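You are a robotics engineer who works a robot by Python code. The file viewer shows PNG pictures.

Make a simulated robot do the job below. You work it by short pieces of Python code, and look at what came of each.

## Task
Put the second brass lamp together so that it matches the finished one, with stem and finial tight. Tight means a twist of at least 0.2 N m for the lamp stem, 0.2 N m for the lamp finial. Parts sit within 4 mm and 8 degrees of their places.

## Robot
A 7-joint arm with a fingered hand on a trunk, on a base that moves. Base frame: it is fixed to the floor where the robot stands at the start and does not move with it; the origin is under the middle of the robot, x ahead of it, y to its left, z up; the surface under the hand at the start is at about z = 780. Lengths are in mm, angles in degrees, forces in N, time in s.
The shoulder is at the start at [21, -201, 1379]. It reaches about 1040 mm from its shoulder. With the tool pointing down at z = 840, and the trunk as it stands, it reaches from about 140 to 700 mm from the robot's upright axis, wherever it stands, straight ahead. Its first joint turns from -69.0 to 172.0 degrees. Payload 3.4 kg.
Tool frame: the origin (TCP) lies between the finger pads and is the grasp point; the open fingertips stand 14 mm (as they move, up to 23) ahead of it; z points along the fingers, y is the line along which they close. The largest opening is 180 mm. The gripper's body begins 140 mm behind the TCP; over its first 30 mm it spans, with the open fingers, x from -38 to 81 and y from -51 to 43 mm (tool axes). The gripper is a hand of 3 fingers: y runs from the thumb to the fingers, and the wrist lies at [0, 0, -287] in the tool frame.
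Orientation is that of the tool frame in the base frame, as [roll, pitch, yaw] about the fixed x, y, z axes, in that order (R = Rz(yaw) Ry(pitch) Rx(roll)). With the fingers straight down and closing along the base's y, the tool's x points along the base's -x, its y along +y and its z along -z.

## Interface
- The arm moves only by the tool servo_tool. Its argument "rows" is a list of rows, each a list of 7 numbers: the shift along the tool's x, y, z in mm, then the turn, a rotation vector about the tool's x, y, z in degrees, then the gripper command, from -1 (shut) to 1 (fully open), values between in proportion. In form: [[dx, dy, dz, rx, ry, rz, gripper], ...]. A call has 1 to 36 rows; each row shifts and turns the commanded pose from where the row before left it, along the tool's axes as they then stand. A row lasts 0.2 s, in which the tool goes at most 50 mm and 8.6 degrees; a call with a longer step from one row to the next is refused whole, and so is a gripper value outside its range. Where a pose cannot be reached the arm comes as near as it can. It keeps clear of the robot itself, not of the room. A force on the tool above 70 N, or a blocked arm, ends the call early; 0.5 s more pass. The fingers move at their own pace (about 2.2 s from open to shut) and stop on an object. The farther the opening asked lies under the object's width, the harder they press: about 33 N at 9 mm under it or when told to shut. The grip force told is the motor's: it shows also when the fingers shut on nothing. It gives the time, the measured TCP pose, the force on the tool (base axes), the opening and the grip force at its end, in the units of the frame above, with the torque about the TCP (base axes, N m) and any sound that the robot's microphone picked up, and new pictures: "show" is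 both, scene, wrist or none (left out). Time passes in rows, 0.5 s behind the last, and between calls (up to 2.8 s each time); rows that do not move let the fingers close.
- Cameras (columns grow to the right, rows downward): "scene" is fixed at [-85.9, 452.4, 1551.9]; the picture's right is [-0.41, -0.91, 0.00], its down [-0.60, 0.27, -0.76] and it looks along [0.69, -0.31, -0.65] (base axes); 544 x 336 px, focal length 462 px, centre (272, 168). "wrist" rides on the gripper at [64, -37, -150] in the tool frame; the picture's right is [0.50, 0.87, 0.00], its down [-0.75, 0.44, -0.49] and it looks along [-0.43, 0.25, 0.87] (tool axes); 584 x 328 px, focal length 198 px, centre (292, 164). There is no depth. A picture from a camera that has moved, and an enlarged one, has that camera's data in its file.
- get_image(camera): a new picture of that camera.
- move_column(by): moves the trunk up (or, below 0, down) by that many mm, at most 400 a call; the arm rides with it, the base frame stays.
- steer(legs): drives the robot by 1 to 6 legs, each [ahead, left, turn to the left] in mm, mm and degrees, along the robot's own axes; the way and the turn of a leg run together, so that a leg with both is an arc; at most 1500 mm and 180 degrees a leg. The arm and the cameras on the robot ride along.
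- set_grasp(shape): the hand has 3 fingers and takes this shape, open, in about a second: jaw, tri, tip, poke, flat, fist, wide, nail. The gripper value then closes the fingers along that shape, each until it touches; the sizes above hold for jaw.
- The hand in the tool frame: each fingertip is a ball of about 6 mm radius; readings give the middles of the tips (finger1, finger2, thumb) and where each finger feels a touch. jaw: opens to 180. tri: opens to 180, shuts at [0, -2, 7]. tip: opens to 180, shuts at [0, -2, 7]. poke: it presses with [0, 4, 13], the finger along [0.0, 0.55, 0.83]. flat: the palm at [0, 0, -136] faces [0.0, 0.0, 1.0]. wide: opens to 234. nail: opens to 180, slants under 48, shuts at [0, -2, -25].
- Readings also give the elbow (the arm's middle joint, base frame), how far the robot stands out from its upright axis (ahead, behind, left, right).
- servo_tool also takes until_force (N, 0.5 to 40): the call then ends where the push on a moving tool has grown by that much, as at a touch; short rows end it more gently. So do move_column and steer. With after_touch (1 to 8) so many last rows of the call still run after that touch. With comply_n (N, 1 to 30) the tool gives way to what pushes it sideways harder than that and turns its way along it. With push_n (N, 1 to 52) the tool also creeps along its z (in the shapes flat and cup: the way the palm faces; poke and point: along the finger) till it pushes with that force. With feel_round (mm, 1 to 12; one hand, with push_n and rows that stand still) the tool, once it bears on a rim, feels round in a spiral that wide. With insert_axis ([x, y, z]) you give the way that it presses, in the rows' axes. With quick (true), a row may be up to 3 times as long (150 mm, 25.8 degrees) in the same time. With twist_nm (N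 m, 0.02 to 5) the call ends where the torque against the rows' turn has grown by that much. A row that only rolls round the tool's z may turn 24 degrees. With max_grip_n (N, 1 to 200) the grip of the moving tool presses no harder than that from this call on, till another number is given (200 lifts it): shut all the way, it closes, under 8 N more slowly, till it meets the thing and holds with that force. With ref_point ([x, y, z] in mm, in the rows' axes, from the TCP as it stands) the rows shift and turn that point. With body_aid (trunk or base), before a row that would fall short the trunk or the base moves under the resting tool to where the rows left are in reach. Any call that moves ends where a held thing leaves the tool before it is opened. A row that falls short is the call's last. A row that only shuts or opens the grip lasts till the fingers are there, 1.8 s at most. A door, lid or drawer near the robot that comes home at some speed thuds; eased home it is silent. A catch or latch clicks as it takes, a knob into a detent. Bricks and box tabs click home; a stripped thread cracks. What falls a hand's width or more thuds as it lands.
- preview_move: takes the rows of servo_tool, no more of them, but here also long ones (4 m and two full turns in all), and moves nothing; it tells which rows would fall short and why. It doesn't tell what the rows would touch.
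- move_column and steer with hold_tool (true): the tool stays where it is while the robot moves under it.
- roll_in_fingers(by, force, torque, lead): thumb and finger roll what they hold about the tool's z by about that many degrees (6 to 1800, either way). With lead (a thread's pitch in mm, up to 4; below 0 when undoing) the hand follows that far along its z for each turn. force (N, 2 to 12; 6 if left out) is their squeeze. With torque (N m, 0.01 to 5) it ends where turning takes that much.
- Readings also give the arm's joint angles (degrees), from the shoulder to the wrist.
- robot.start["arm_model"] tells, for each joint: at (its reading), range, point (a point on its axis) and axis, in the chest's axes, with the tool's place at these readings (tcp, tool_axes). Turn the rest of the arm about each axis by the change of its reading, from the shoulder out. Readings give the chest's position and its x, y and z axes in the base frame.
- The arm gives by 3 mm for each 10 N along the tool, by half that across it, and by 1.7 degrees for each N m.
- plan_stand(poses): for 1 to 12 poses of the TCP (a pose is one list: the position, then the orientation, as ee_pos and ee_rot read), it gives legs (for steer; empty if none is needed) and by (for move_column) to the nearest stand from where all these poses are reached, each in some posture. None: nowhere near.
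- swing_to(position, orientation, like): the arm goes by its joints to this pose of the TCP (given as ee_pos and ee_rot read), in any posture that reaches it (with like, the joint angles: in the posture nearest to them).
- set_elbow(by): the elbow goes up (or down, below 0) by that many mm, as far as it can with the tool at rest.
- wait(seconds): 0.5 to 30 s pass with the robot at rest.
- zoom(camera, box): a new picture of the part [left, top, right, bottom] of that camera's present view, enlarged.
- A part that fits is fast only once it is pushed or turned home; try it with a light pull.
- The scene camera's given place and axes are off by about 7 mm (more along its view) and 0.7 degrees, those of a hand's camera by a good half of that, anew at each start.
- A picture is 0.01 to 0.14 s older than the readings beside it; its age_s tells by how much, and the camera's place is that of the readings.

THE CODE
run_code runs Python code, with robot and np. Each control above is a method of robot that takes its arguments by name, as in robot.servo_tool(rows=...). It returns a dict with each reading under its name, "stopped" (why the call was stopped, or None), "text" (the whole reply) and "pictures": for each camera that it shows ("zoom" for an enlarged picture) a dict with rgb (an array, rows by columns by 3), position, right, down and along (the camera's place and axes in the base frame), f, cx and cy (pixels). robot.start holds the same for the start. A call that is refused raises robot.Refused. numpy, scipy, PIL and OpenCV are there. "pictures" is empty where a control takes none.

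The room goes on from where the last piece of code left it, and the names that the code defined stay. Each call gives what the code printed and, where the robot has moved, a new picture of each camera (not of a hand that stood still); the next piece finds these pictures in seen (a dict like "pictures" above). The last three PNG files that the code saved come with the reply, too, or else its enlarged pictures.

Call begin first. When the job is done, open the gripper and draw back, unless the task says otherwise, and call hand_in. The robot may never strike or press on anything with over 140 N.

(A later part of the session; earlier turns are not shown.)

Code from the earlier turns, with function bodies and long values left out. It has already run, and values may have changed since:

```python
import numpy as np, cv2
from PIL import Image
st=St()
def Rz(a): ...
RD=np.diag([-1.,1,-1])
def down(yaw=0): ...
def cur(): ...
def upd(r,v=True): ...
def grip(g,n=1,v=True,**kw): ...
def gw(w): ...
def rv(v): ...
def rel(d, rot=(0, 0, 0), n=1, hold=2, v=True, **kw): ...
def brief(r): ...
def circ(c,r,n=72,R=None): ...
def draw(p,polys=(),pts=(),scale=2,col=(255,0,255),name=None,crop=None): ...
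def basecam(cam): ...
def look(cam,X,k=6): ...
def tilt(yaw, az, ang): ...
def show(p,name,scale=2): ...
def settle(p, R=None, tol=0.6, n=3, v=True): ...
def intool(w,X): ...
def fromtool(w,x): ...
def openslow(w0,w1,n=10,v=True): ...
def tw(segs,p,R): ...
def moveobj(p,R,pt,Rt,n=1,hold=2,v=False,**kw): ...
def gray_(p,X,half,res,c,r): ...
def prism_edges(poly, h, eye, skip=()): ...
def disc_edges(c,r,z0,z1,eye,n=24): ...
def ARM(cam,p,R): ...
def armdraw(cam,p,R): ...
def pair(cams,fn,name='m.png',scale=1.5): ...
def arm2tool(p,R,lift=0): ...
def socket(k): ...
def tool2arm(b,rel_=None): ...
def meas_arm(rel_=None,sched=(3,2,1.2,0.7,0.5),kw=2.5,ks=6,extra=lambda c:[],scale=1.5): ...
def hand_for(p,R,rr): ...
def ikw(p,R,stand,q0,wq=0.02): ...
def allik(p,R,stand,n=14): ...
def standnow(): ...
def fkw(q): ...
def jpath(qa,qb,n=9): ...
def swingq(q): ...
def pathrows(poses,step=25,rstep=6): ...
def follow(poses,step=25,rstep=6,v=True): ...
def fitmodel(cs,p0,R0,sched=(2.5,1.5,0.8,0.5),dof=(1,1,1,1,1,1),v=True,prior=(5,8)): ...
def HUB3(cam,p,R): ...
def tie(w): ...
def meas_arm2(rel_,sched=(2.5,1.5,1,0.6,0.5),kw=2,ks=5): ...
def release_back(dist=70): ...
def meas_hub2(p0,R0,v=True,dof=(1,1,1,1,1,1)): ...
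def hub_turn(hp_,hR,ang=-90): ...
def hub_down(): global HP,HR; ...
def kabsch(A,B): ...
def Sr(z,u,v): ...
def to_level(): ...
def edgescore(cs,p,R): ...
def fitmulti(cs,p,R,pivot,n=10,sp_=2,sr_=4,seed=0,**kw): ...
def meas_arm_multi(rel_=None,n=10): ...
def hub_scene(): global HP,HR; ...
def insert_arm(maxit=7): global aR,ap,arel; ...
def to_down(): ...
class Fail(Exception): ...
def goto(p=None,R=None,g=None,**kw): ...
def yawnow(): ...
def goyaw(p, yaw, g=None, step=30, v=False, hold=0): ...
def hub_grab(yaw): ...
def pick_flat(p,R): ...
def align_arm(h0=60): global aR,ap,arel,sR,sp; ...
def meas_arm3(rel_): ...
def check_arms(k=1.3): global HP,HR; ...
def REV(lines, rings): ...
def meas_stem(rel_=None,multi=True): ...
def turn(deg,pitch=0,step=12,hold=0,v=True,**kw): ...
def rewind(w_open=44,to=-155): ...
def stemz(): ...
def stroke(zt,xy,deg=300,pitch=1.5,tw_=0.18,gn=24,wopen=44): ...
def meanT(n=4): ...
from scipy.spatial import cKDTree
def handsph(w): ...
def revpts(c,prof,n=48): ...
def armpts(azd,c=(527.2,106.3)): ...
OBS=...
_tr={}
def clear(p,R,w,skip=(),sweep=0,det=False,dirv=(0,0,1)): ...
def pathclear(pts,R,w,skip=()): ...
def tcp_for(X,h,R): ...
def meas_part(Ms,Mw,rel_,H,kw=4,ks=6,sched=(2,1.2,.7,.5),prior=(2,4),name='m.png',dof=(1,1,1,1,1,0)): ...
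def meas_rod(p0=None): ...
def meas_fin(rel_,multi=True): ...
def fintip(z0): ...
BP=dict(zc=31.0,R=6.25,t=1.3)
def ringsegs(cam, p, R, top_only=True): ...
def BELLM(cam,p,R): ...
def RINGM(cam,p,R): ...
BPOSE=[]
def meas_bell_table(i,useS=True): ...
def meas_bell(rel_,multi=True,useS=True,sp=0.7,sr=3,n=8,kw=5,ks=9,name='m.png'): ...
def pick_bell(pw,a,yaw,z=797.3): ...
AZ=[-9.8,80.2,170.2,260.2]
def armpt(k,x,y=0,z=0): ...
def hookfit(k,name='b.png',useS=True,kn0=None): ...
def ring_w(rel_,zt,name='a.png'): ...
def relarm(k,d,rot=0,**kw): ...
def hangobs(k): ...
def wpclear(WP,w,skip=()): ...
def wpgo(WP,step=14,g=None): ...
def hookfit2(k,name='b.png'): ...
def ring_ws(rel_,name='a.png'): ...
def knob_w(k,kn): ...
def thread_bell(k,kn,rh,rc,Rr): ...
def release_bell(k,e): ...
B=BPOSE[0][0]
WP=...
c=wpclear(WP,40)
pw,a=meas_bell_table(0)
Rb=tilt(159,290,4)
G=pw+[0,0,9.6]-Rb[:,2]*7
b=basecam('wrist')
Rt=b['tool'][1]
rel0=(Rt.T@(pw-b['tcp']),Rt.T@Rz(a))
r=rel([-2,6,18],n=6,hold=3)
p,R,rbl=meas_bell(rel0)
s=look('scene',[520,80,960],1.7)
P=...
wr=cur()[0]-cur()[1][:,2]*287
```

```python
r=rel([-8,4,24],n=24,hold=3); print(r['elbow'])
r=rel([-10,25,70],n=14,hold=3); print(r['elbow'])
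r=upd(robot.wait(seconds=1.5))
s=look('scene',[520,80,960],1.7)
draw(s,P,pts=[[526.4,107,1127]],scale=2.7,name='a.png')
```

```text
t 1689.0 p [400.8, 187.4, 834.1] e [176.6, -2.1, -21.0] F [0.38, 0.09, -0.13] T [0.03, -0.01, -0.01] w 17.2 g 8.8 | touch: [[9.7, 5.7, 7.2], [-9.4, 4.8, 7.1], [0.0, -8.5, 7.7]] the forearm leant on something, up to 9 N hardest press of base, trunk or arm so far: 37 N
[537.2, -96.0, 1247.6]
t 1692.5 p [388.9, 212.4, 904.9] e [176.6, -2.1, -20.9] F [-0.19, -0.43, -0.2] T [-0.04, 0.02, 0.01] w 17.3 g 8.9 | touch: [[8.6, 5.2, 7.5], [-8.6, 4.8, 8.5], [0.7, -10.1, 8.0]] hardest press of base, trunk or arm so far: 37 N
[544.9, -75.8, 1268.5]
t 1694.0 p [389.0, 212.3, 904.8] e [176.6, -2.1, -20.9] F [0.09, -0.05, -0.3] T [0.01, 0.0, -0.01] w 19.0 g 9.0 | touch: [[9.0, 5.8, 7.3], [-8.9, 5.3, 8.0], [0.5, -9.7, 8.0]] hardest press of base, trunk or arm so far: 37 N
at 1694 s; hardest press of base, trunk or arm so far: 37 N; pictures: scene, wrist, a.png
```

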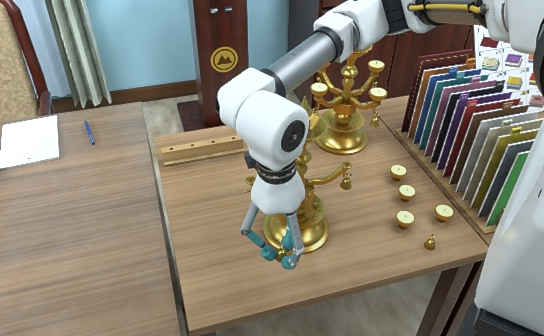

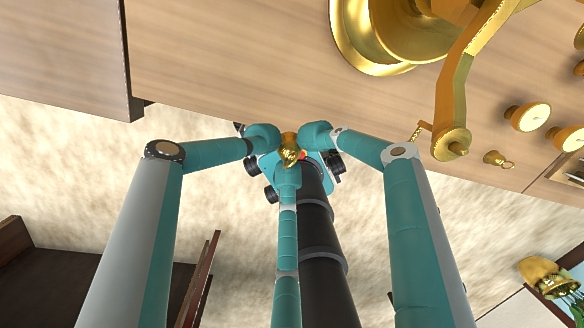

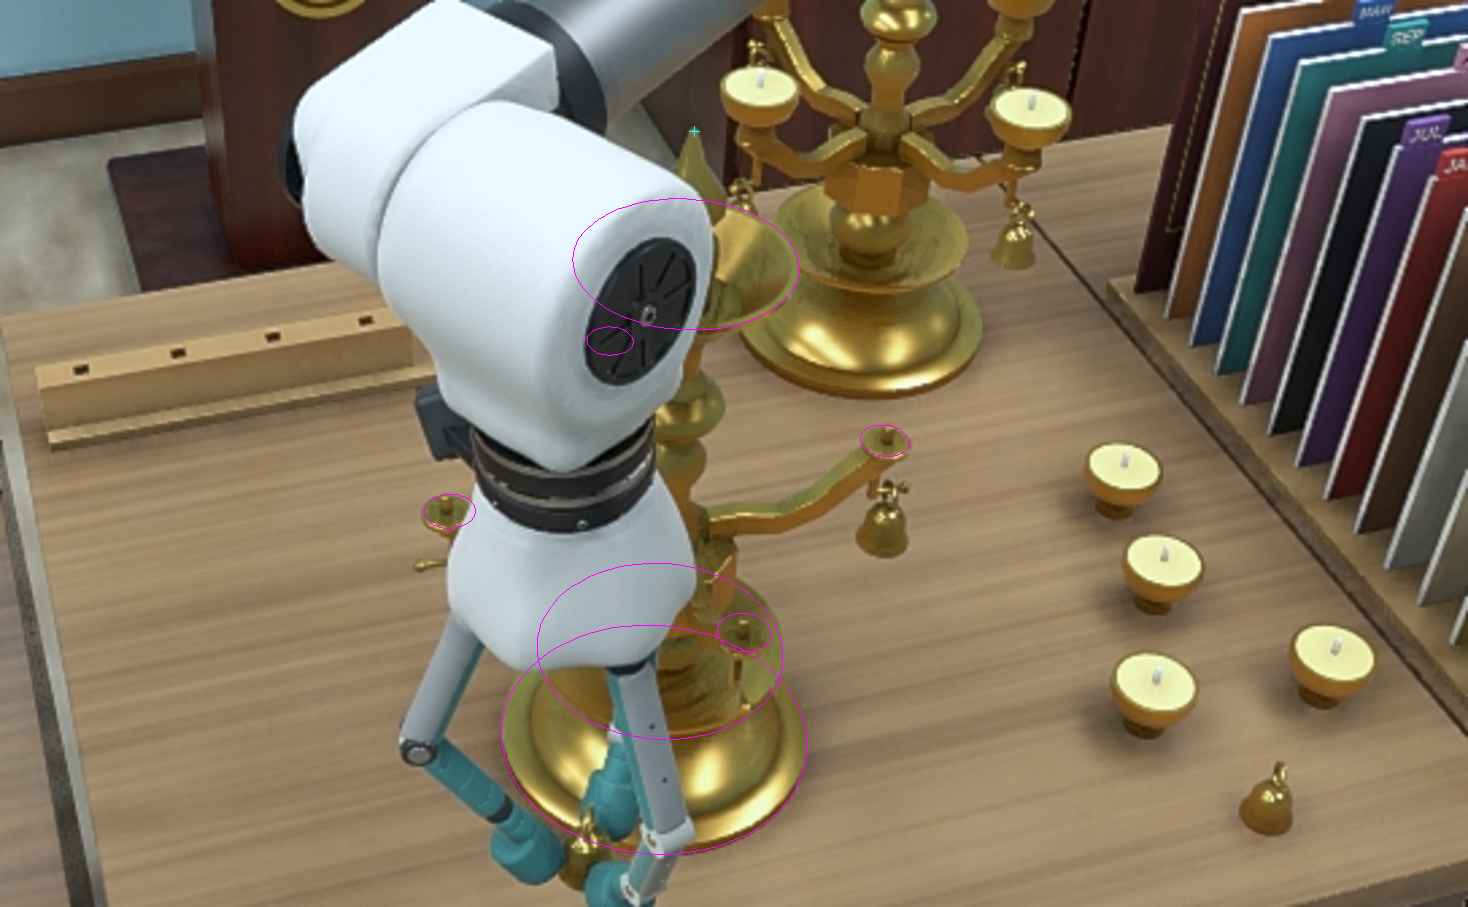

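```python
AM=robot.start['arm_model']
def jointaxes(q):
    Rr=np.eye(3); t=np.zeros(3); P=[];A=[]
    for qi,q0,p,a in zip(q,AM['at'],AM['point'],AM['axis']):
        pw_=Rr@np.array(p)+t; aw=Rr@np.array(a); P.append(pw_); A.append(aw); dR=rv(aw/np.linalg.norm(aw)*(qi-q0)); Rr=dR@Rr; t=dR@(t-pw_)+pw_
    return np.array(P),np.array(A),Rr@np.array(AM['tcp'])+t
def armcaps(q=None,tcp=None):
    L=st.last; q=L['joint angles'] if q is None else q; C=np.array(L['chest axes']).T; P,A,T=jointaxes(q); P=P@C.T; A=A@C.T; T=T@C.T
    off=(np.array(L['chest position']) if tcp is None else np.array(tcp)-T); P=P+off
    f1=P[4]+A[4]*241.5; f0=P[4]-A[4]*100
    return [(P[2],P[3],55,'upper'),(P[3],f0,55,'elbow'),(f0,f1,45,'fore'),(f1-A[5]*15,P[5]+A[5]*15,45,'wrist')]
def linkclear(q=None,tcp=None):
    out={}
    for a,b,r,nm in armcaps(q,tcp):
        C=a+(b-a)*np.linspace(0,1,30)[:,None]
        for k,Pp in OBS.items():
            if k not in _tr or _tr[k][0] is not Pp: _tr[k]=(Pp,cKDTree(Pp))
            d=_tr[k][1].query(C)[0].min()-r
            if d<70: out[nm+'-'+k]=round(float(d),1)
    return out
print('hover (free):',linkclear([63.5,42.8,-99.3,109.4,-119.2,76.1,37.3],[406.3,184.3,830.9]))
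print('in contact:',linkclear([62.0,42.1,-100.1,106.6,-119.6,73.9,38.1],[405.2,183.4,811.1]))
print('now:',linkclear(None,cur()[0]))
def upd(r,v=True):
    st.last=r
    if v: brief(r)
    if 'leant on' in r['text']: 
        if not v: brief(r)
        raise Fail('arm contact')
    return r
def planlink(p,R):
    q,e,m,_=ikw(p,R,standnow(),np.array(st.last['joint angles'])); return np.round(q),round(e,1),linkclear(q,p)
for k,yaw in ((1,182),(1,302),(2,260),(2,20)):
    print(k,yaw,planlink(armpt(k,84,0,-7),down(yaw)))
s=look('scene',[480,60,1150],1.5); draw(s,[np.array([a,b]) for a,b,_,_ in armcaps(None,cur()[0])],scale=2,name='a.png')
```

```text
hover (free): {'fore-lamp': 41.4, 'fore-top': -5.5, 'wrist-top': 56.8}
in contact: {'fore-lamp': 26.0, 'fore-top': -16.3, 'wrist-top': 45.5}
now: {'fore-top': 48.6}
1 182 (array([  66.,   50.,  -86.,   96., -107.,   77.,   -8.]), np.float64(0.0), {'fore-top': 67.1})
1 302 (array([  84.,   47., -112.,   96.,  -97.,   64., -125.]), np.float64(0.0), {})
2 260 (array([  80.,   58., -111.,  122., -112.,   68.,  -65.]), np.float64(0.0), {'fore-top': 34.4, 'wrist-top': 31.8})
2 20 (array([  31.,   57.,  -53.,  123., -123.,   92.,  161.]), np.float64(0.0), {'fore-top': 26.2, 'wrist-top': 23.6})
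at 1694 s; hardest press of base, trunk or arm so far: 37 N; pictures: a.png
```

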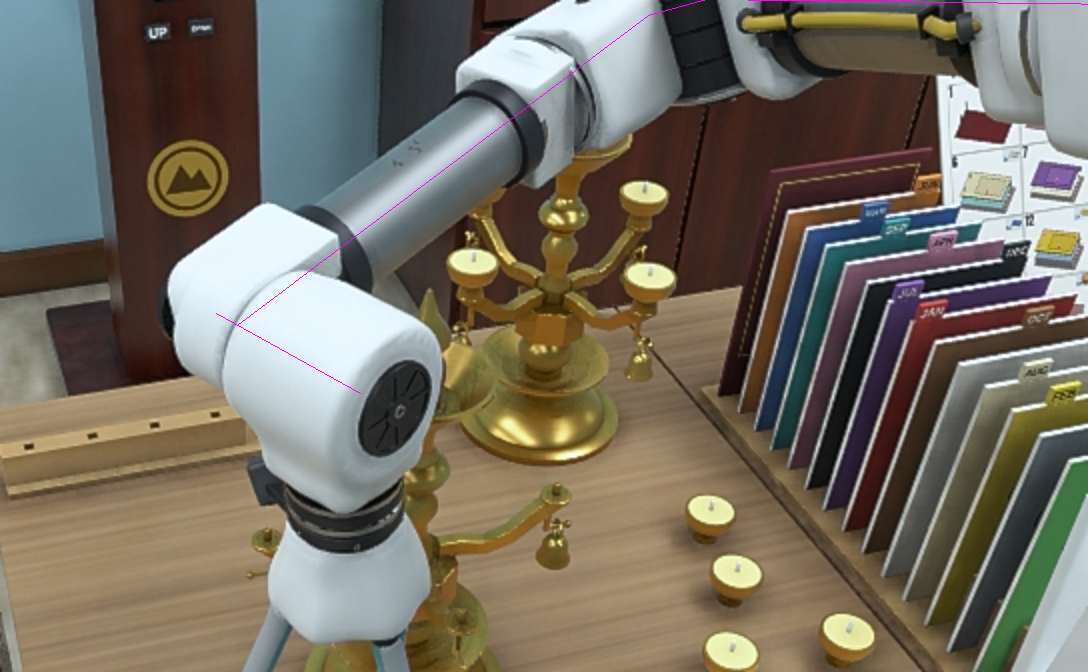

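```python
del OBS['bell0']
def lc(minv=15,v=True):
    c=linkclear(None,cur()[0]); 
    if v: print('   links',c)
    if c and min(c.values())<minv: raise Fail('link clearance')
k=1; Rq=Rz(AZ[1]-57.5)@Rb; ringh=rbl[0]+rbl[1][:,2]*BP['zc']; print(ringh)
T1=tcp_for(armpt(k,106,0,9.4),ringh,Rq); T2=tcp_for(armpt(k,150,0,9.4),ringh,Rq); T3=tcp_for(armpt(k,84,0,5.5),ringh,Rq)
print(pathclear([[385,230,950],[420,300,950],[T2[0],300,950],T2,T3],Rq,20),pathclear([cur()[0],[385,230,950]],Rb,20))
goto([385,230,950],Rb,step=12,v=False); lc()
goto([420,300,950],Rq,step=14,v=False); lc()
goto([T2[0],300,950],Rq,step=16,v=False); lc()
goto(T2,Rq,step=10,v=False); lc()
goto(T1,Rq,step=6,hold=3); lc()
kn=hookfit2(k); rh,rc,Rr=ring_ws(rbl); print('ring - knob in arm frame',Rz(AZ[k]).T@(rc-kn))
```

```text
[  0.02   2.53 -11.98]
{'arm1': (14.3, 1, 64), 'top': (24.1, 3, 64)} {}
   links {}
   links {}
   links {}
   links {}
t 1703.6 p [550.3, 233.9, 906.4] e [176.7, -2.6, 1.9] F [0.1, 0.03, -0.07] T [-0.01, 0.04, 0.0] w 19.0 g 9.4 | touch: [[8.7, 4.9, 6.9], [-9.8, 4.1, 7.5], [0.0, -10.2, 7.3]] hardest press of base, trunk or arm so far: 37 N
   links {}
scores [0.501, 0.458, 0.454, 0.452, 0.451] p [544.06 206.62 912.54] [0. 0. 0.]
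  disc dev [1.72 0.46 1.24]
scores [0.759, 0.75, 0.722, 0.526, 0.521] p [548.3  219.19 921.99] [ 0.  87.2 80.2]
  knob [548.23 219.12 921.84] vs disc-based [546.31 219.63 921.94]
scores [0.627, 0.627, 0.619, 0.573, 0.561] p [545.16 231.5  890.44] [ 7.    2.66 82.99]
  ring in hand [ -0.54   1.89 -11.76] normal az 83.0
ring - knob in arm frame [13.12  1.81 -3.83]
at 1704 s; hardest press of base, trunk or arm so far: 37 N; pictures: scene, wrist, b.png, a.png
```

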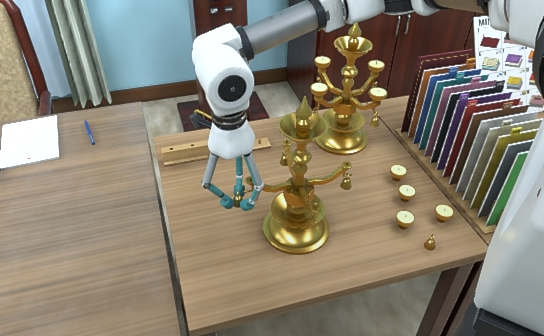

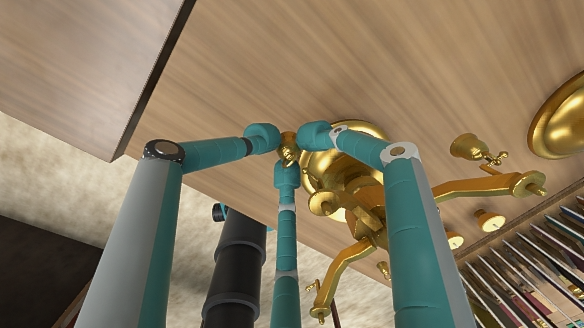

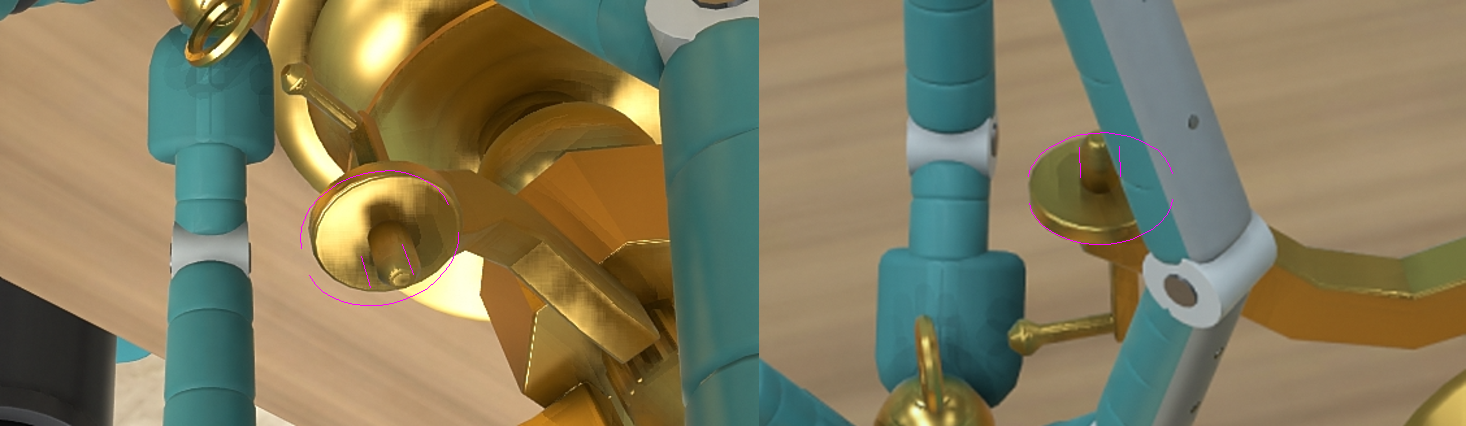

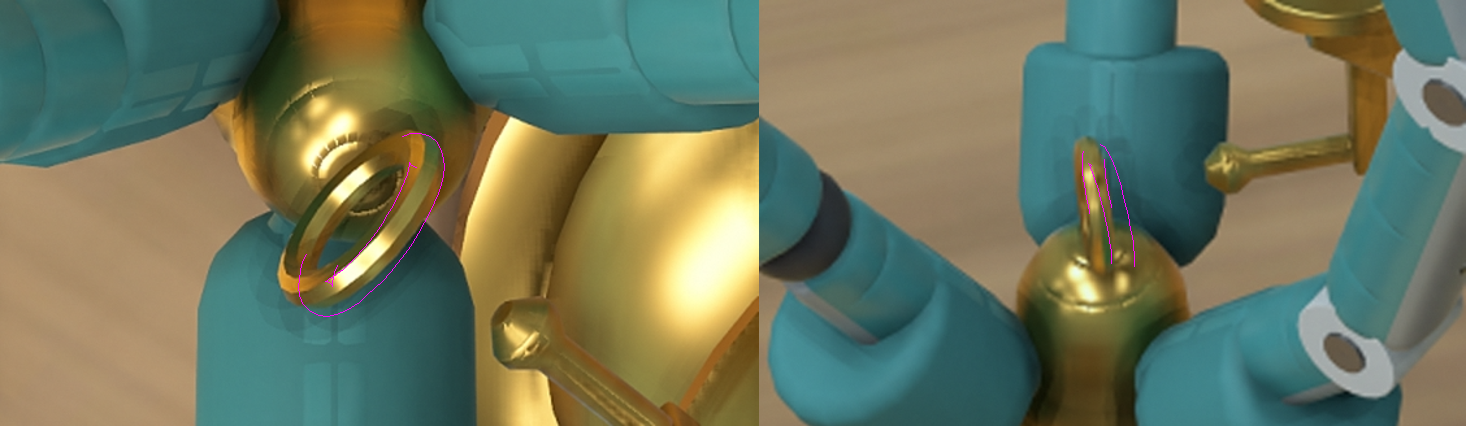

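```python
def ring_ws(rel_,name='a.png',n=40,sp=1.3,sr=4):
    c0=fromtool(basecam('wrist'),rel_[0]+rel_[1][:,2]*26); w=look('wrist',c0,8); s=look('scene',c0,14); w['noteal']=True; s['noteal']=True; Rt=w['tool'][1]; p0,R0=fromtool(w,rel_[0]),Rt@rel_[1]
    p,R=fitmulti([(w,RINGM),(s,RINGM)],p0,R0,np.array([0,0,27.8]),n=n,sp_=sp,sr_=sr,sched=(1.5,1.0,.7,.45,.3),prior=(2,6))
    c=p+R[:,2]*BP['zc']; pair([w,s],lambda cc:tw(RINGM(cc,p,R),p,R),name=name,scale=1.3); nn=R[:,0]; print('  ring in hand',intool(w,c),'normal az',round(np.degrees(np.arctan2(nn[1],nn[0])),1),'el',round(np.degrees(np.arcsin(nn[2])),1)); return intool(w,c),c,R
Rt=cur()[1]; R0=Rt.T@Rz(80); rbl=(np.array([0.5,1,-12.])-R0[:,2]*27.8,R0)
kn,wk,sk=hookfit(1,kn0=np.array([547.3,218.5,920.3])); rh,rc,Rr=ring_ws(rbl); print('ring - knob in arm frame',Rz(AZ[k]).T@(rc-kn))
```

```text
scores [0.822, 0.822, 0.819, 0.818, 0.816] p [547.66 218.51 920.42] [ 0.  87.2 80.2]
  knob [547.66 218.51 920.42] dev [ 0.85 -1.06 -0.28]
scores [0.82, 0.819, 0.819, 0.799, 0.797] p [549.32 233.77 891.48] [-0.68  0.06 77.89]
  ring in hand [ -0.11   0.47 -13.1 ] normal az 77.9 el -0.1
ring - knob in arm frame [15.36  1.29 -1.15]
at 1704 s; hardest press of base, trunk or arm so far: 37 N; pictures: b.png, a.png
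```

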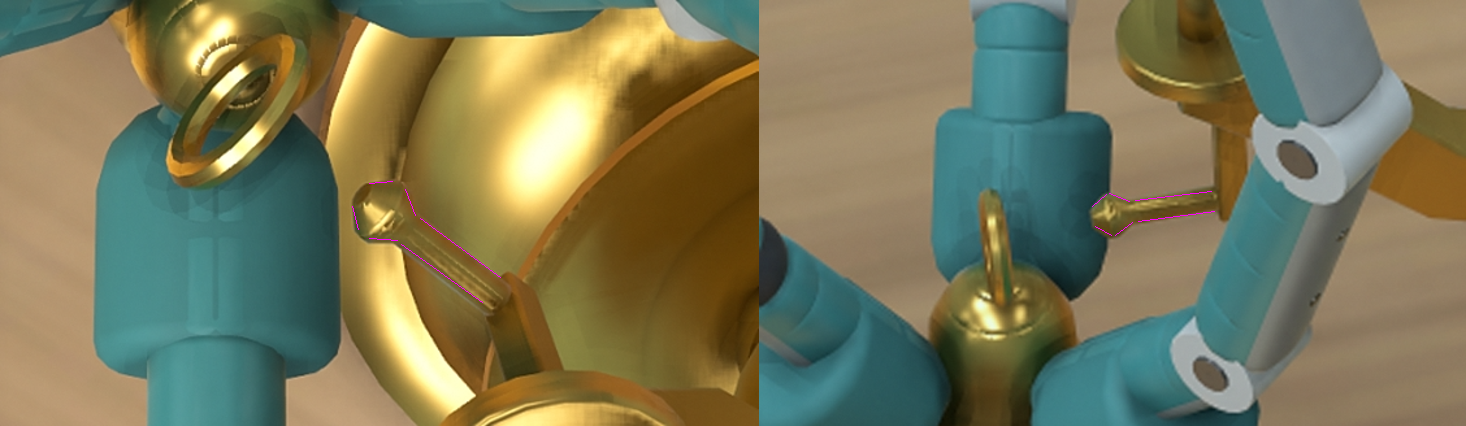

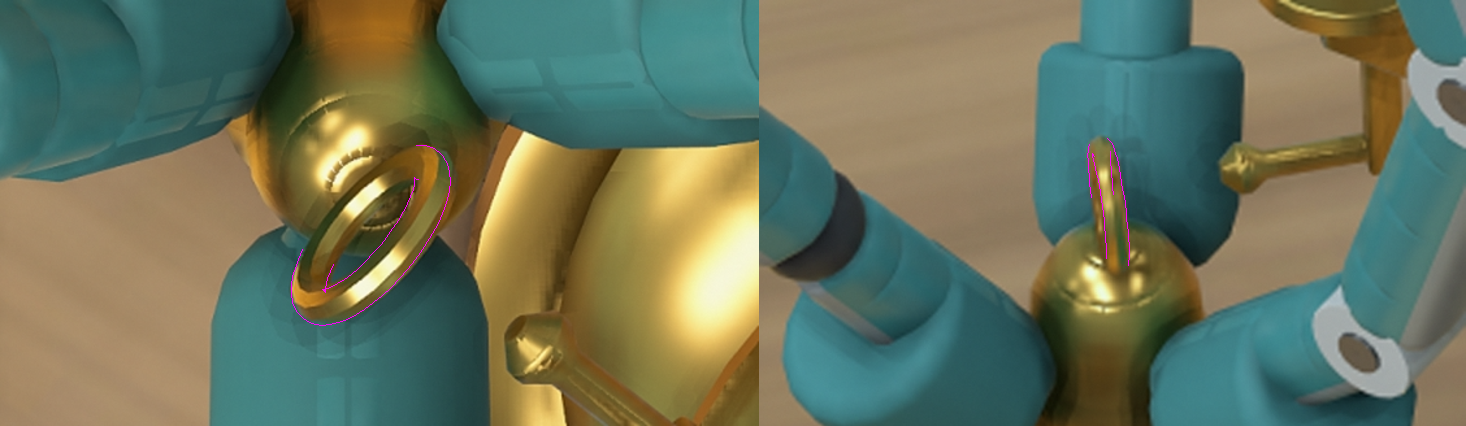

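```python
Rt=cur()[1]; R0=Rt.T@Rr; rbl=(rh-R0[:,2]*27.8,R0)
kn,e=thread_bell(1,kn,rh,rc,Rr); lc()
s=look('scene',kn,12); show(s,'b.png',1.5)
```

```text
t 1705.5 p [549.3, 225.1, 907.3] e [177.2, -2.6, 4.0] F [-0.12, -0.08, -0.2] T [-0.02, 0.02, 0.01] w 19.4 g 9.6 | touch: [[9.0, 5.2, 8.0], [-9.6, 3.2, 6.7], [0.9, -9.7, 8.1]] hardest press of base, trunk or arm so far: 37 N
scores [0.683, 0.682, 0.673, 0.669, 0.668] p [547.58 219.86 921.73] [ 0.  87.2 80.2]
scores [0.833, 0.82, 0.817, 0.809, 0.797] p [549.61 223.9  893.71] [-1.75  1.71 79.13]
  ring in hand [ -0.04   1.07 -13.1 ] normal az 79.1 el -1.7
ring - knob [ 5.58 -0.78  0.64]
t 1706.6 p [549.2, 226.2, 907.8] e [177.2, -2.6, 4.0] F [0.09, -0.13, 0.03] T [0.01, -0.01, -0.01] w 19.4 g 8.9 | touch: [[8.9, 4.8, 6.6], [-8.4, 3.9, 7.0], [0.0, -10.2, 7.6]] hardest press of base, trunk or arm so far: 37 N
scores [0.628, 0.625, 0.62, 0.618, 0.61] p [547.46 218.77 920.86] [ 0.  87.2 80.2]
scores [0.832, 0.826, 0.807, 0.784, 0.783] p [549.3  224.35 894.18] [-1.77  1.73 79.58]
  ring in hand [  0.18   1.18 -13.1 ] normal az 79.6 el -1.7
ring - knob [6.39 0.24 0.35]
t 1710.0 p [547.4, 211.0, 908.3] e [177.2, -2.6, 4.0] F [-0.32, 0.25, -0.27] T [0.03, 0.0, 0.03] w 18.8 g 9.2 | touch: [[8.9, 4.4, 7.5], [-8.6, 3.8, 6.7], [0.2, -9.6, 7.5]] hardest press of base, trunk or arm so far: 37 N
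scores [0.729, 0.724, 0.72, 0.708, 0.706] p [547.42 218.11 920.54] [ 0.  87.2 80.2]
scores [0.854, 0.85, 0.846, 0.839, 0.829] p [546.93 211.12 893.37] [ 0.21  0.34 80.63]
  ring in hand [  0.23   1.06 -13.1 ] normal az 80.6 el -0.3
ring - knob [-6.95 -0.7   0.3 ]
   links {}
at 1710 s; hardest press of base, trunk or arm so far: 37 N; pictures: scene, wrist, a.png, b.png
```

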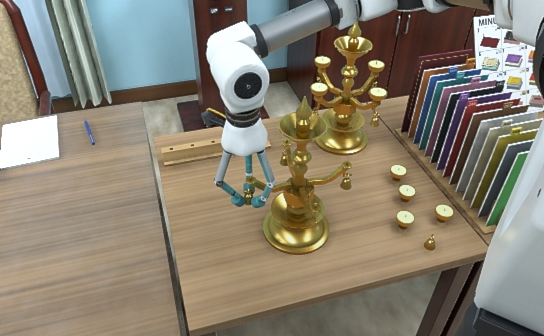

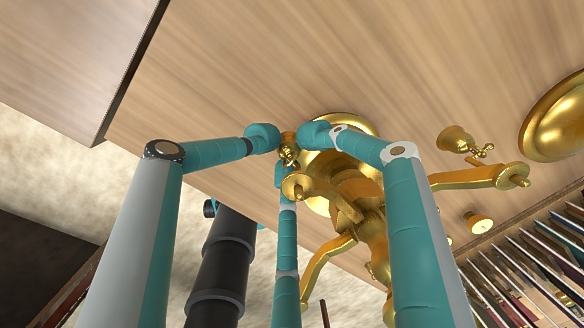

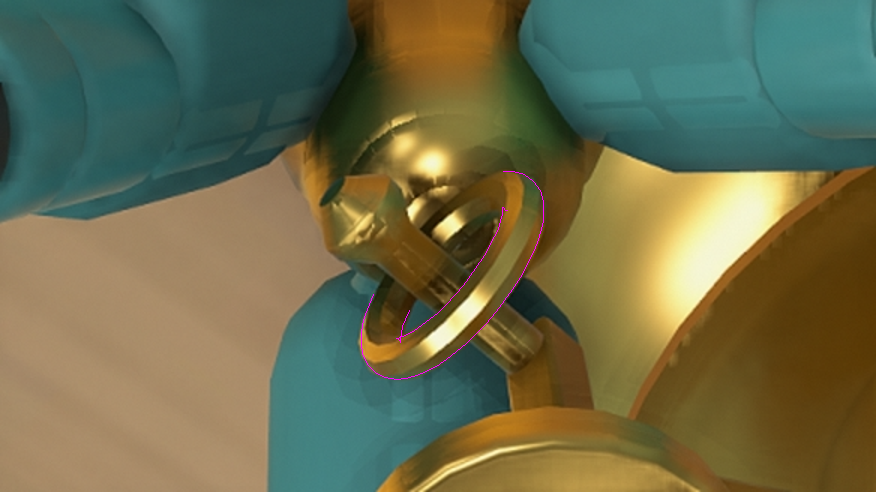

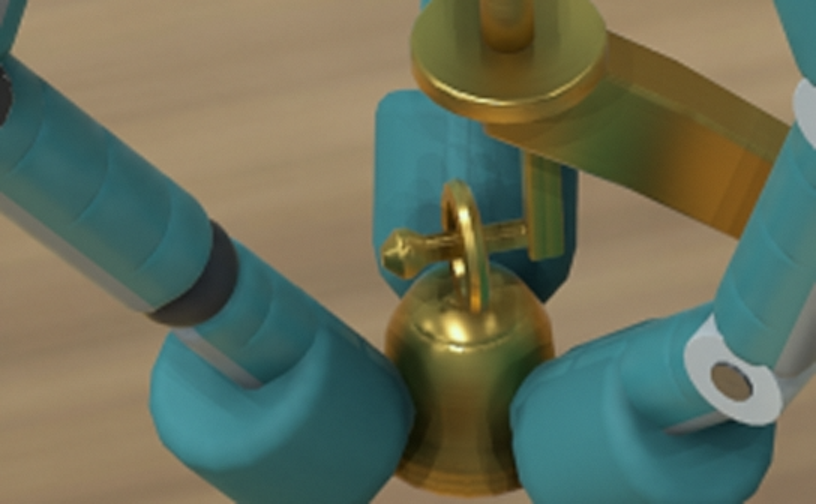

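```python
release_bell(1,e)
p0=cur()[0]; ee=Rz(yawnow()-90)@np.array([1.,0,0]); print(pathclear([p0,p0+ee*60],cur()[1],44))
rel(ee*60,n=12,hold=2); lc()
s=look('scene',armpt(1,84,0,0),8); show(s,'a.png',1.5)
```

```text
t 1711.9 p [547.3, 212.0, 904.4] e [177.2, -2.6, 4.0] F [-0.51, -0.78, 0.52] T [0.01, -0.02, 0.02] w 18.7 g 9.0 | touch: [[9.1, 5.3, 7.2], [-9.5, 3.9, 8.0], [-0.4, -10.6, 7.6]] hardest press of base, trunk or arm so far: 37 N stopped in row 7: the force on the tool changed by as much as was asked; the commanded pose now lies on the row's line, as far along as the tool got
t 1717.8 p [547.7, 212.1, 904.2] e [177.2, -2.6, 4.0] F [-0.04, -0.12, -0.2] T [0.01, 0.03, -0.02] w 42.2 g 0.3 | hardest press of base, trunk or arm so far: 37 N
{'arm1': (18.3, 1, 0), 'top': (20.4, 3, 0), 'hang1': (6.0, 1, 16)}
t 1720.7 p [542.3, 272.6, 903.3] e [177.2, -2.5, 4.1] F [0.43, 0.1, 0.15] T [0.03, 0.0, -0.03] w 42.2 g 0.1 | hardest press of base, trunk or arm so far: 37 N
   links {}
at 1721 s; hardest press of base, trunk or arm so far: 37 N; pictures: scene, wrist, b.png, a.png
```

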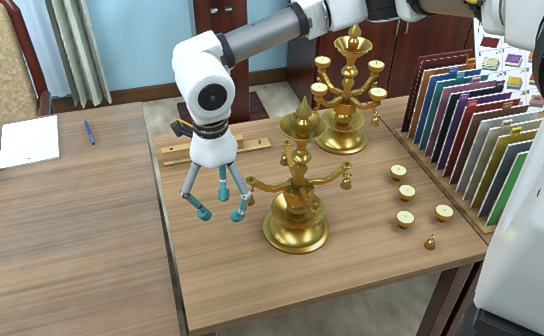

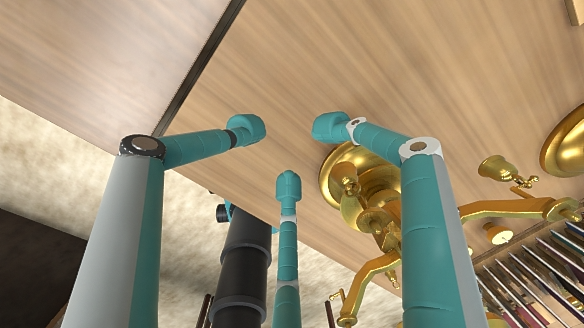

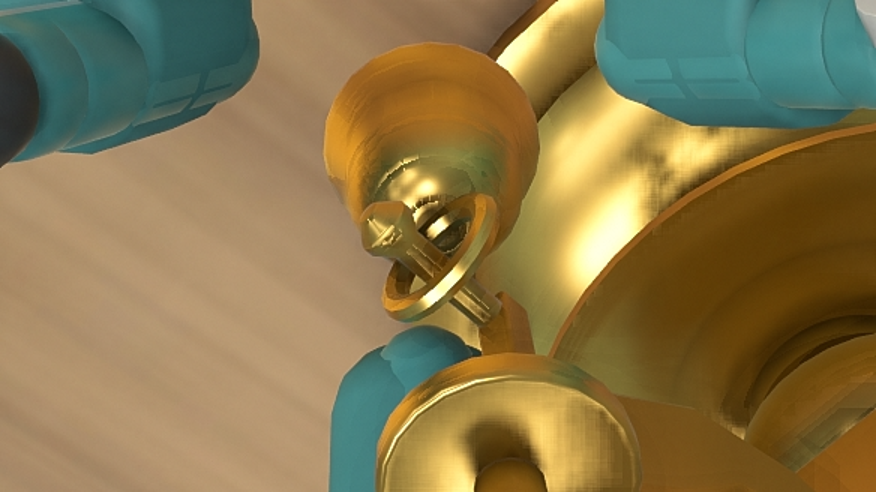

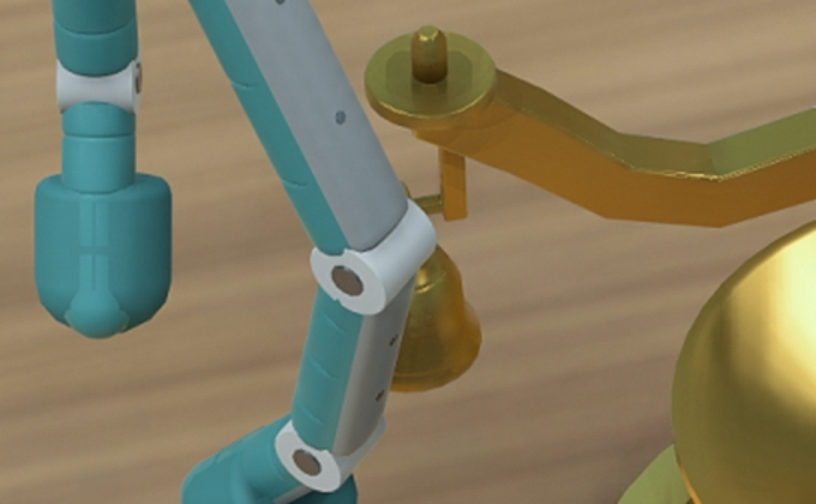

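```python
goto([542,275,1000],down(184),step=20,v=False); goto([540,260,1165],down(184),gw(42),step=25,v=False); goto([526.5,107,1165],down(184),step=25,hold=1); lc()
print(fintip(1127))
p,R,rf2=meas_fin((np.array([0,0.5,104.]),RD.T),multi=True)
```

```text
t 1726.2 p [523.9, 107.5, 1163.3] e [-179.7, 0.3, 4.1] F [-0.8, 0.2, 0.0] T [0.03, -0.01, -0.01] w 41.7 g 0.1 | hardest press of base, trunk or arm so far: 37 N
   links {}
[ 526.4   107.23 1127.54]
scores [0.802, 0.772, 0.743, 0.717, 0.687] p [ 526.41  107.13 1060.91] [  -0.08   -0.5  -176.24]
  bottom [ 526.41  107.13 1060.91] axis [ 0.5  -0.04] in hand [  3.08   1.01 103.32] [ 0.2  -0.22]
at 1726 s; hardest press of base, trunk or arm so far: 37 N; pictures: scene, wrist, t.png, m.png
```

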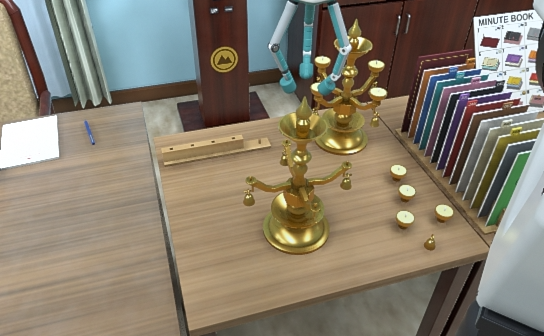

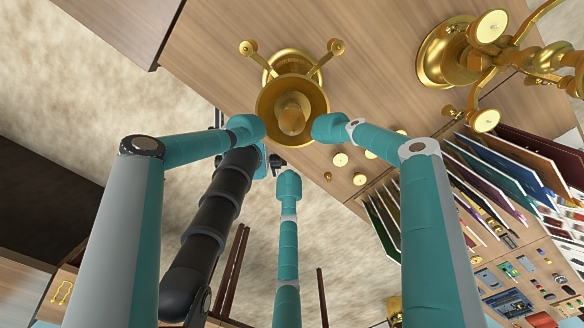

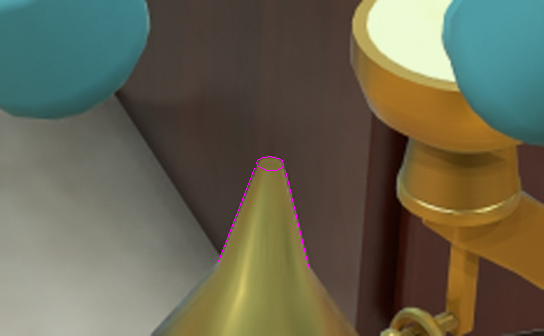

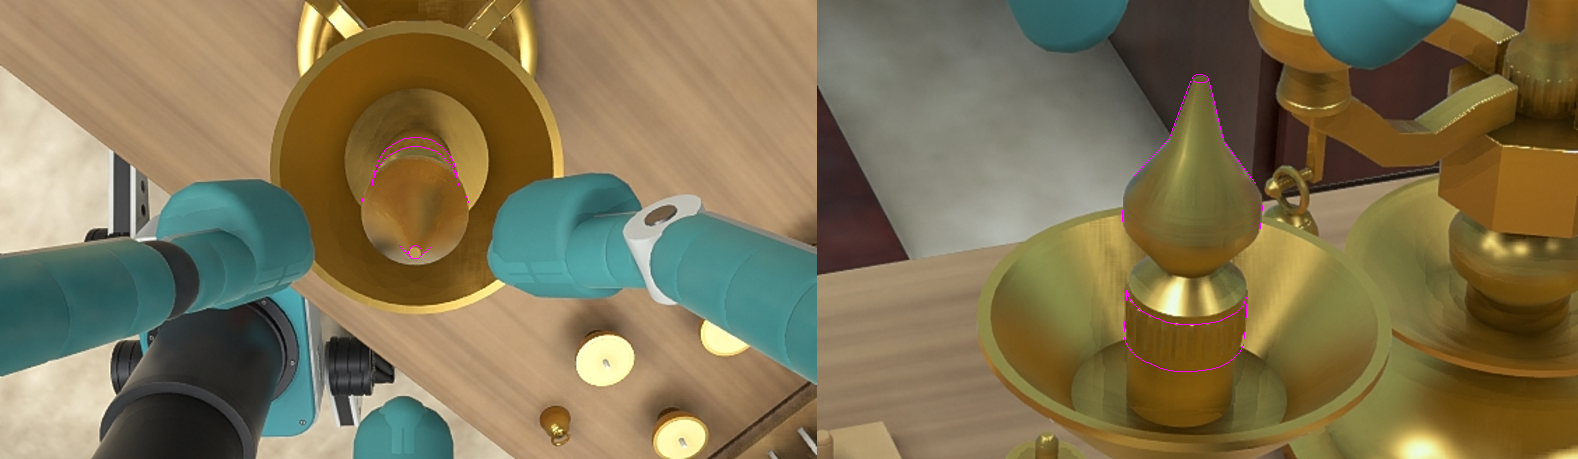

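```python
settle([526.5,107.1,1145],down(184),tol=0.8,v=False)
r=goto([526.5,107.1,1075.5],down(184),step=5,until_force=2.5,hold=2); settle([526.5,107.1,1075.5],down(184),tol=0.8)
openslow(42,32,3,v=False); r=grip(-1,5,max_grip_n=200); print('T0',meanT(2))
for k in range(14):
    turn(2,pitch=0,step=1,hold=1,v=False); T=meanT(2); print(k,round(yawnow(),1),round(T,3),st.last['mean force'] if 'mean force' in st.last else st.last['contact_force'])
    if T>0.36: break
```

```text
t 1731.3 p [524.9, 107.6, 1073.4] e [180.0, 0.0, 3.9] F [-0.06, -0.09, 0.32] T [-0.02, 0.02, -0.03] w 41.7 g 0.0 | hardest press of base, trunk or arm so far: 37 N
tcp [ 526.84  107.97 1074.54] err [-0.34 -0.87  0.96]
t 1737.0 p [525.7, 108.2, 1074.4] e [180.0, 0.0, 4.5] F [-0.99, 0.64, -0.04] T [-0.06, 0.0, 0.04] w 22.6 g 33.6 | touch: [[12.4, 7.1, 7.2], [-9.8, 6.2, 5.7], [0.9, -11.8, 4.5]] hardest press of base, trunk or arm so far: 37 N
T0 0.015
0 182.7 -0.005 [-2.58, 3.34, 0.0]
1 180.4 0.055 [-3.39, 3.63, -0.29]
2 179.0 0.14 [-3.38, 3.66, 0.09]
3 176.8 0.23 [-3.28, 3.38, 0.04]
4 174.9 0.25 [-3.56, 2.89, 0.21]
5 173.0 0.32 [-3.41, 3.49, 0.0]
6 171.4 0.31 [-3.5, 3.4, -0.12]
7 169.3 0.32 [-3.11, 3.65, -0.28]
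8 167.2 0.335 [-3.35, 3.9, 0.06]
9 165.3 0.305 [-2.96, 3.9, -0.12]
10 163.1 0.325 [-1.77, 5.15, 0.07]
11 160.8 0.19 [0.7, 4.3, -0.12]
12 158.7 0.125 [1.9, 3.51, -0.09]
13 156.8 0.18 [1.83, 3.14, -0.07]
at 1781 s; hardest press of base, trunk or arm so far: 37 N; pictures: scene, wrist
```

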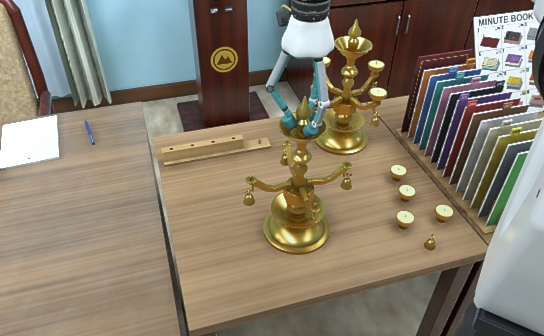

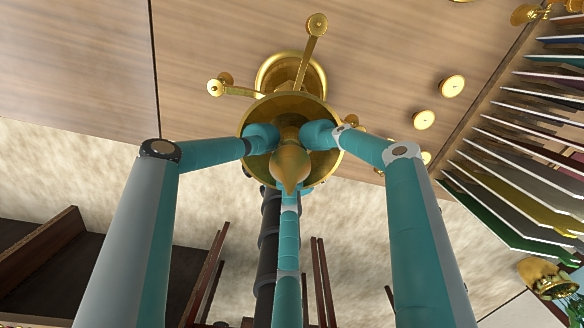

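```python
print(st.last['text']); print([k for k in st.last.keys()])
s=look('scene',[520,100,950],2.0)
draw(s,P,pts=[[526.4,107,1127.5]],scale=2.7,name='a.png')
w=look('wrist',[526.4,107,1075],3); show(w,'b.png',2)
```

```text
time_s: 1781.4
ee_pos: [528.5, 108.6, 1074.3]
ee_rot: [-179.9, 0.2, -23.2]
contact_force: [2.1, 3.5, -0.9]
mean force: [1.83, 3.14, -0.07]
ft_torque: [0.04, 0.08, 0.19]
width: 22.0
grasp_force: 33.1
shape: jaw
fingertips: [[14.3, 8.3, 6.0], [-13.2, 8.7, 6.9], [1.0, -13.6, 5.5]]
touch: [[10.8, 7.6, 6.6], [-10.9, 6.7, 6.6], [-0.4, -10.3, 5.2]]
joint angles: [84.4, 68.8, -86.2, 117.1, -92.7, 89.5, 17.0]
elbow: [517.4, -245.0, 1369.4]
joints allow a turn about the tool's z of: [150.0, -190.0]
trunk travel left (down, up): [-489.0, 53.0]
robot x, y, heading: [44.9, 92.0, 35.5]
stands out: [501.0, 287.0, 269.0, 629.0]
chest position: [53.0, 87.3, 1383.1]
chest axes: [[0.815, 0.5794, -0.0046], [-0.5794, 0.815, 0.005], [0.0067, -0.0014, 1.0]]
hardest press of base, trunk or arm so far: 37 N
['stopped', 'text', 'time_s', 'ee_pos', 'ee_rot', 'contact_force', 'mean force', 'ft_torque', 'width', 'grasp_force', 'shape', 'fingertips', 'touch', 'joint angles', 'elbow', "joints allow a turn about the tool's z of", 'trunk travel left (down, up)', 'robot x, y, heading', 'stands out', 'chest position', 'chest axes', 'hardest press of base, trunk or arm so far', 'pictures']
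at 1781 s; hardest press of base, trunk or arm so far: 37 N; pictures: a.png, b.png
```

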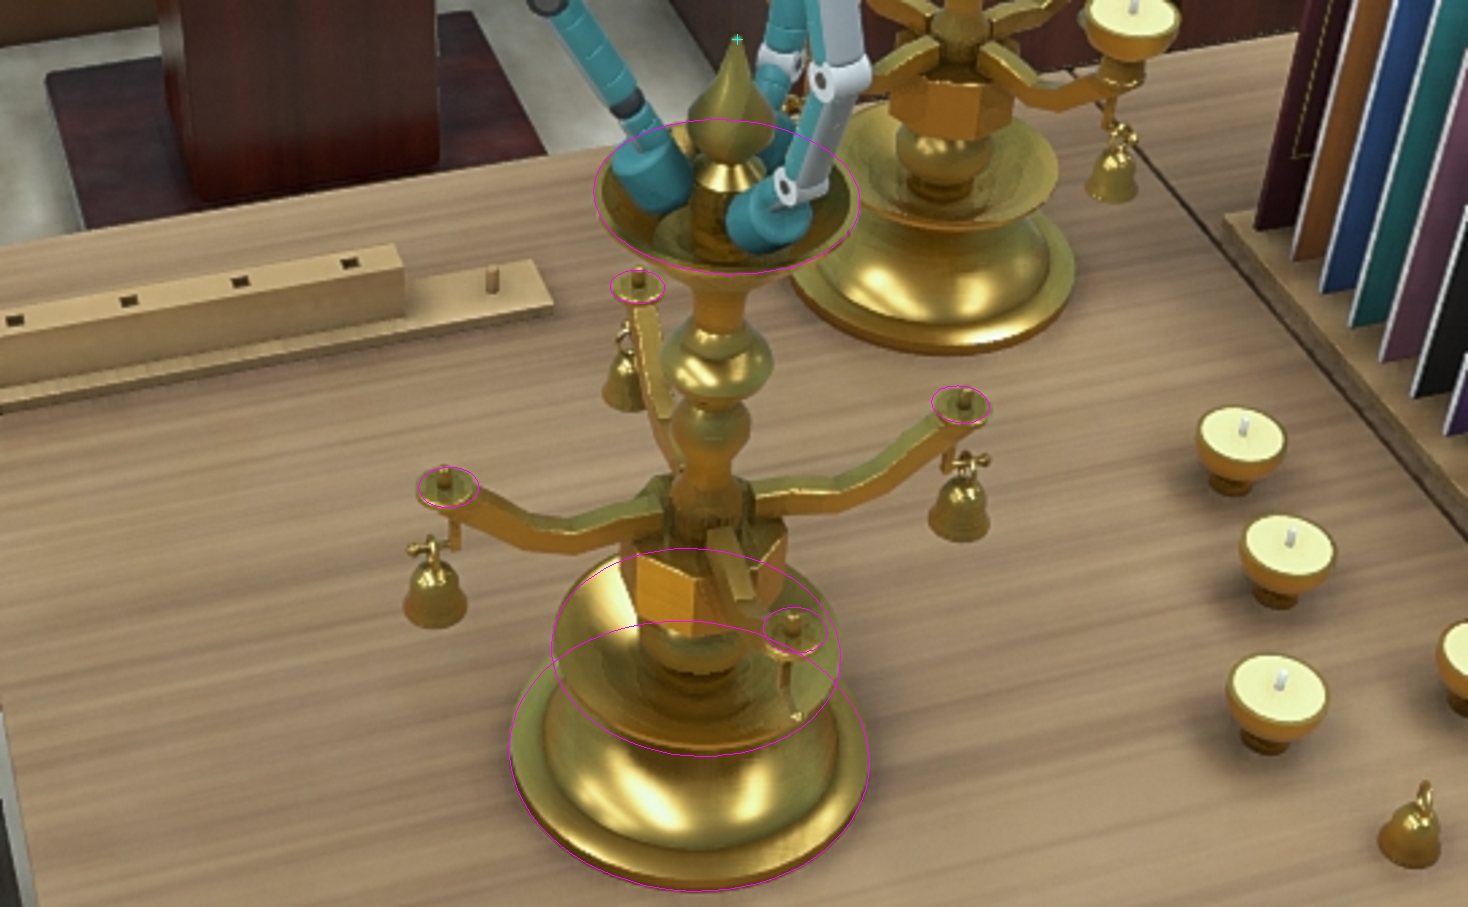

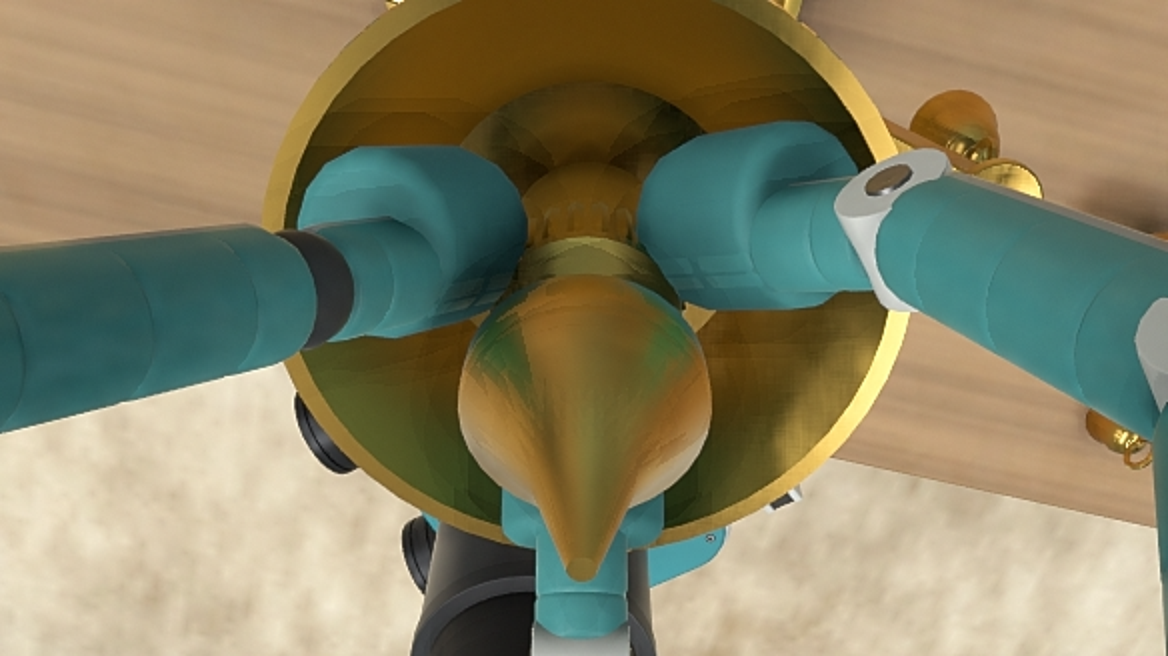

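```python
def upd(r,v=True):
    st.last=r
    odd=[l for l in r['text'].split('\n') if any(x in l.lower() for x in ('sound','leant','thud','crack','click','heard'))]
    if v or odd: brief(r)
    if 'leant on' in r['text']: raise Fail('arm contact')
    return r
openslow(18,36,6,v=False); settle([526.6,107.2,1075.3],down(yawnow()),tol=0.5)
s_a=look('scene',[526.4,107,1068],22); w_a=look('wrist',[526.4,107,1068],8)
print(fintip(1127.5))
r=grip(-1,5,max_grip_n=200); print('T0',meanT(2))
for k in range(8):
    r=turn(2,pitch=0,step=1,hold=3,v=False); print(k,round(yawnow(),1),r['ft_torque'][2],r['mean force'],r['width'],r['ee_pos'])
    if r['ft_torque'][2]>0.3: break
s_b=look('scene',[526.4,107,1068],22)
Image.fromarray(np.hstack([draw(s_a,scale=1.3),draw(s_b,scale=1.3)])).save('a.png')
```

```text
tcp [ 525.63  106.46 1076.37] err [ 0.97  0.74 -1.07]
[ 526.4   107.09 1127.82]
t 1787.4 p [527.4, 107.0, 1074.9] e [179.5, 0.2, -23.8] F [1.15, 0.51, 0.01] T [-0.07, 0.01, -0.06] w 22.7 g 33.2 | touch: [[11.8, 6.8, 7.0], [-9.3, 5.4, 6.7], [-0.7, -12.4, 5.4]] hardest press of base, trunk or arm so far: 37 N
T0 -0.045
0 154.3 0.03 [3.97, 1.11, 0.23] 22.7 [527.3, 107.2, 1074.9]
1 152.6 0.07 [4.17, 1.4, 0.44] 22.7 [527.2, 107.2, 1074.8]
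2 150.9 0.2 [4.19, 1.24, -0.16] 22.7 [527.2, 107.2, 1074.8]
3 148.7 0.24 [3.81, 0.94, 0.41] 22.7 [527.1, 107.2, 1074.8]
4 147.0 0.31 [4.34, 0.7, 0.15] 22.7 [527.1, 107.2, 1074.8]
at 1794 s; hardest press of base, trunk or arm so far: 37 N; pictures: scene, wrist, t.png, a.png
```

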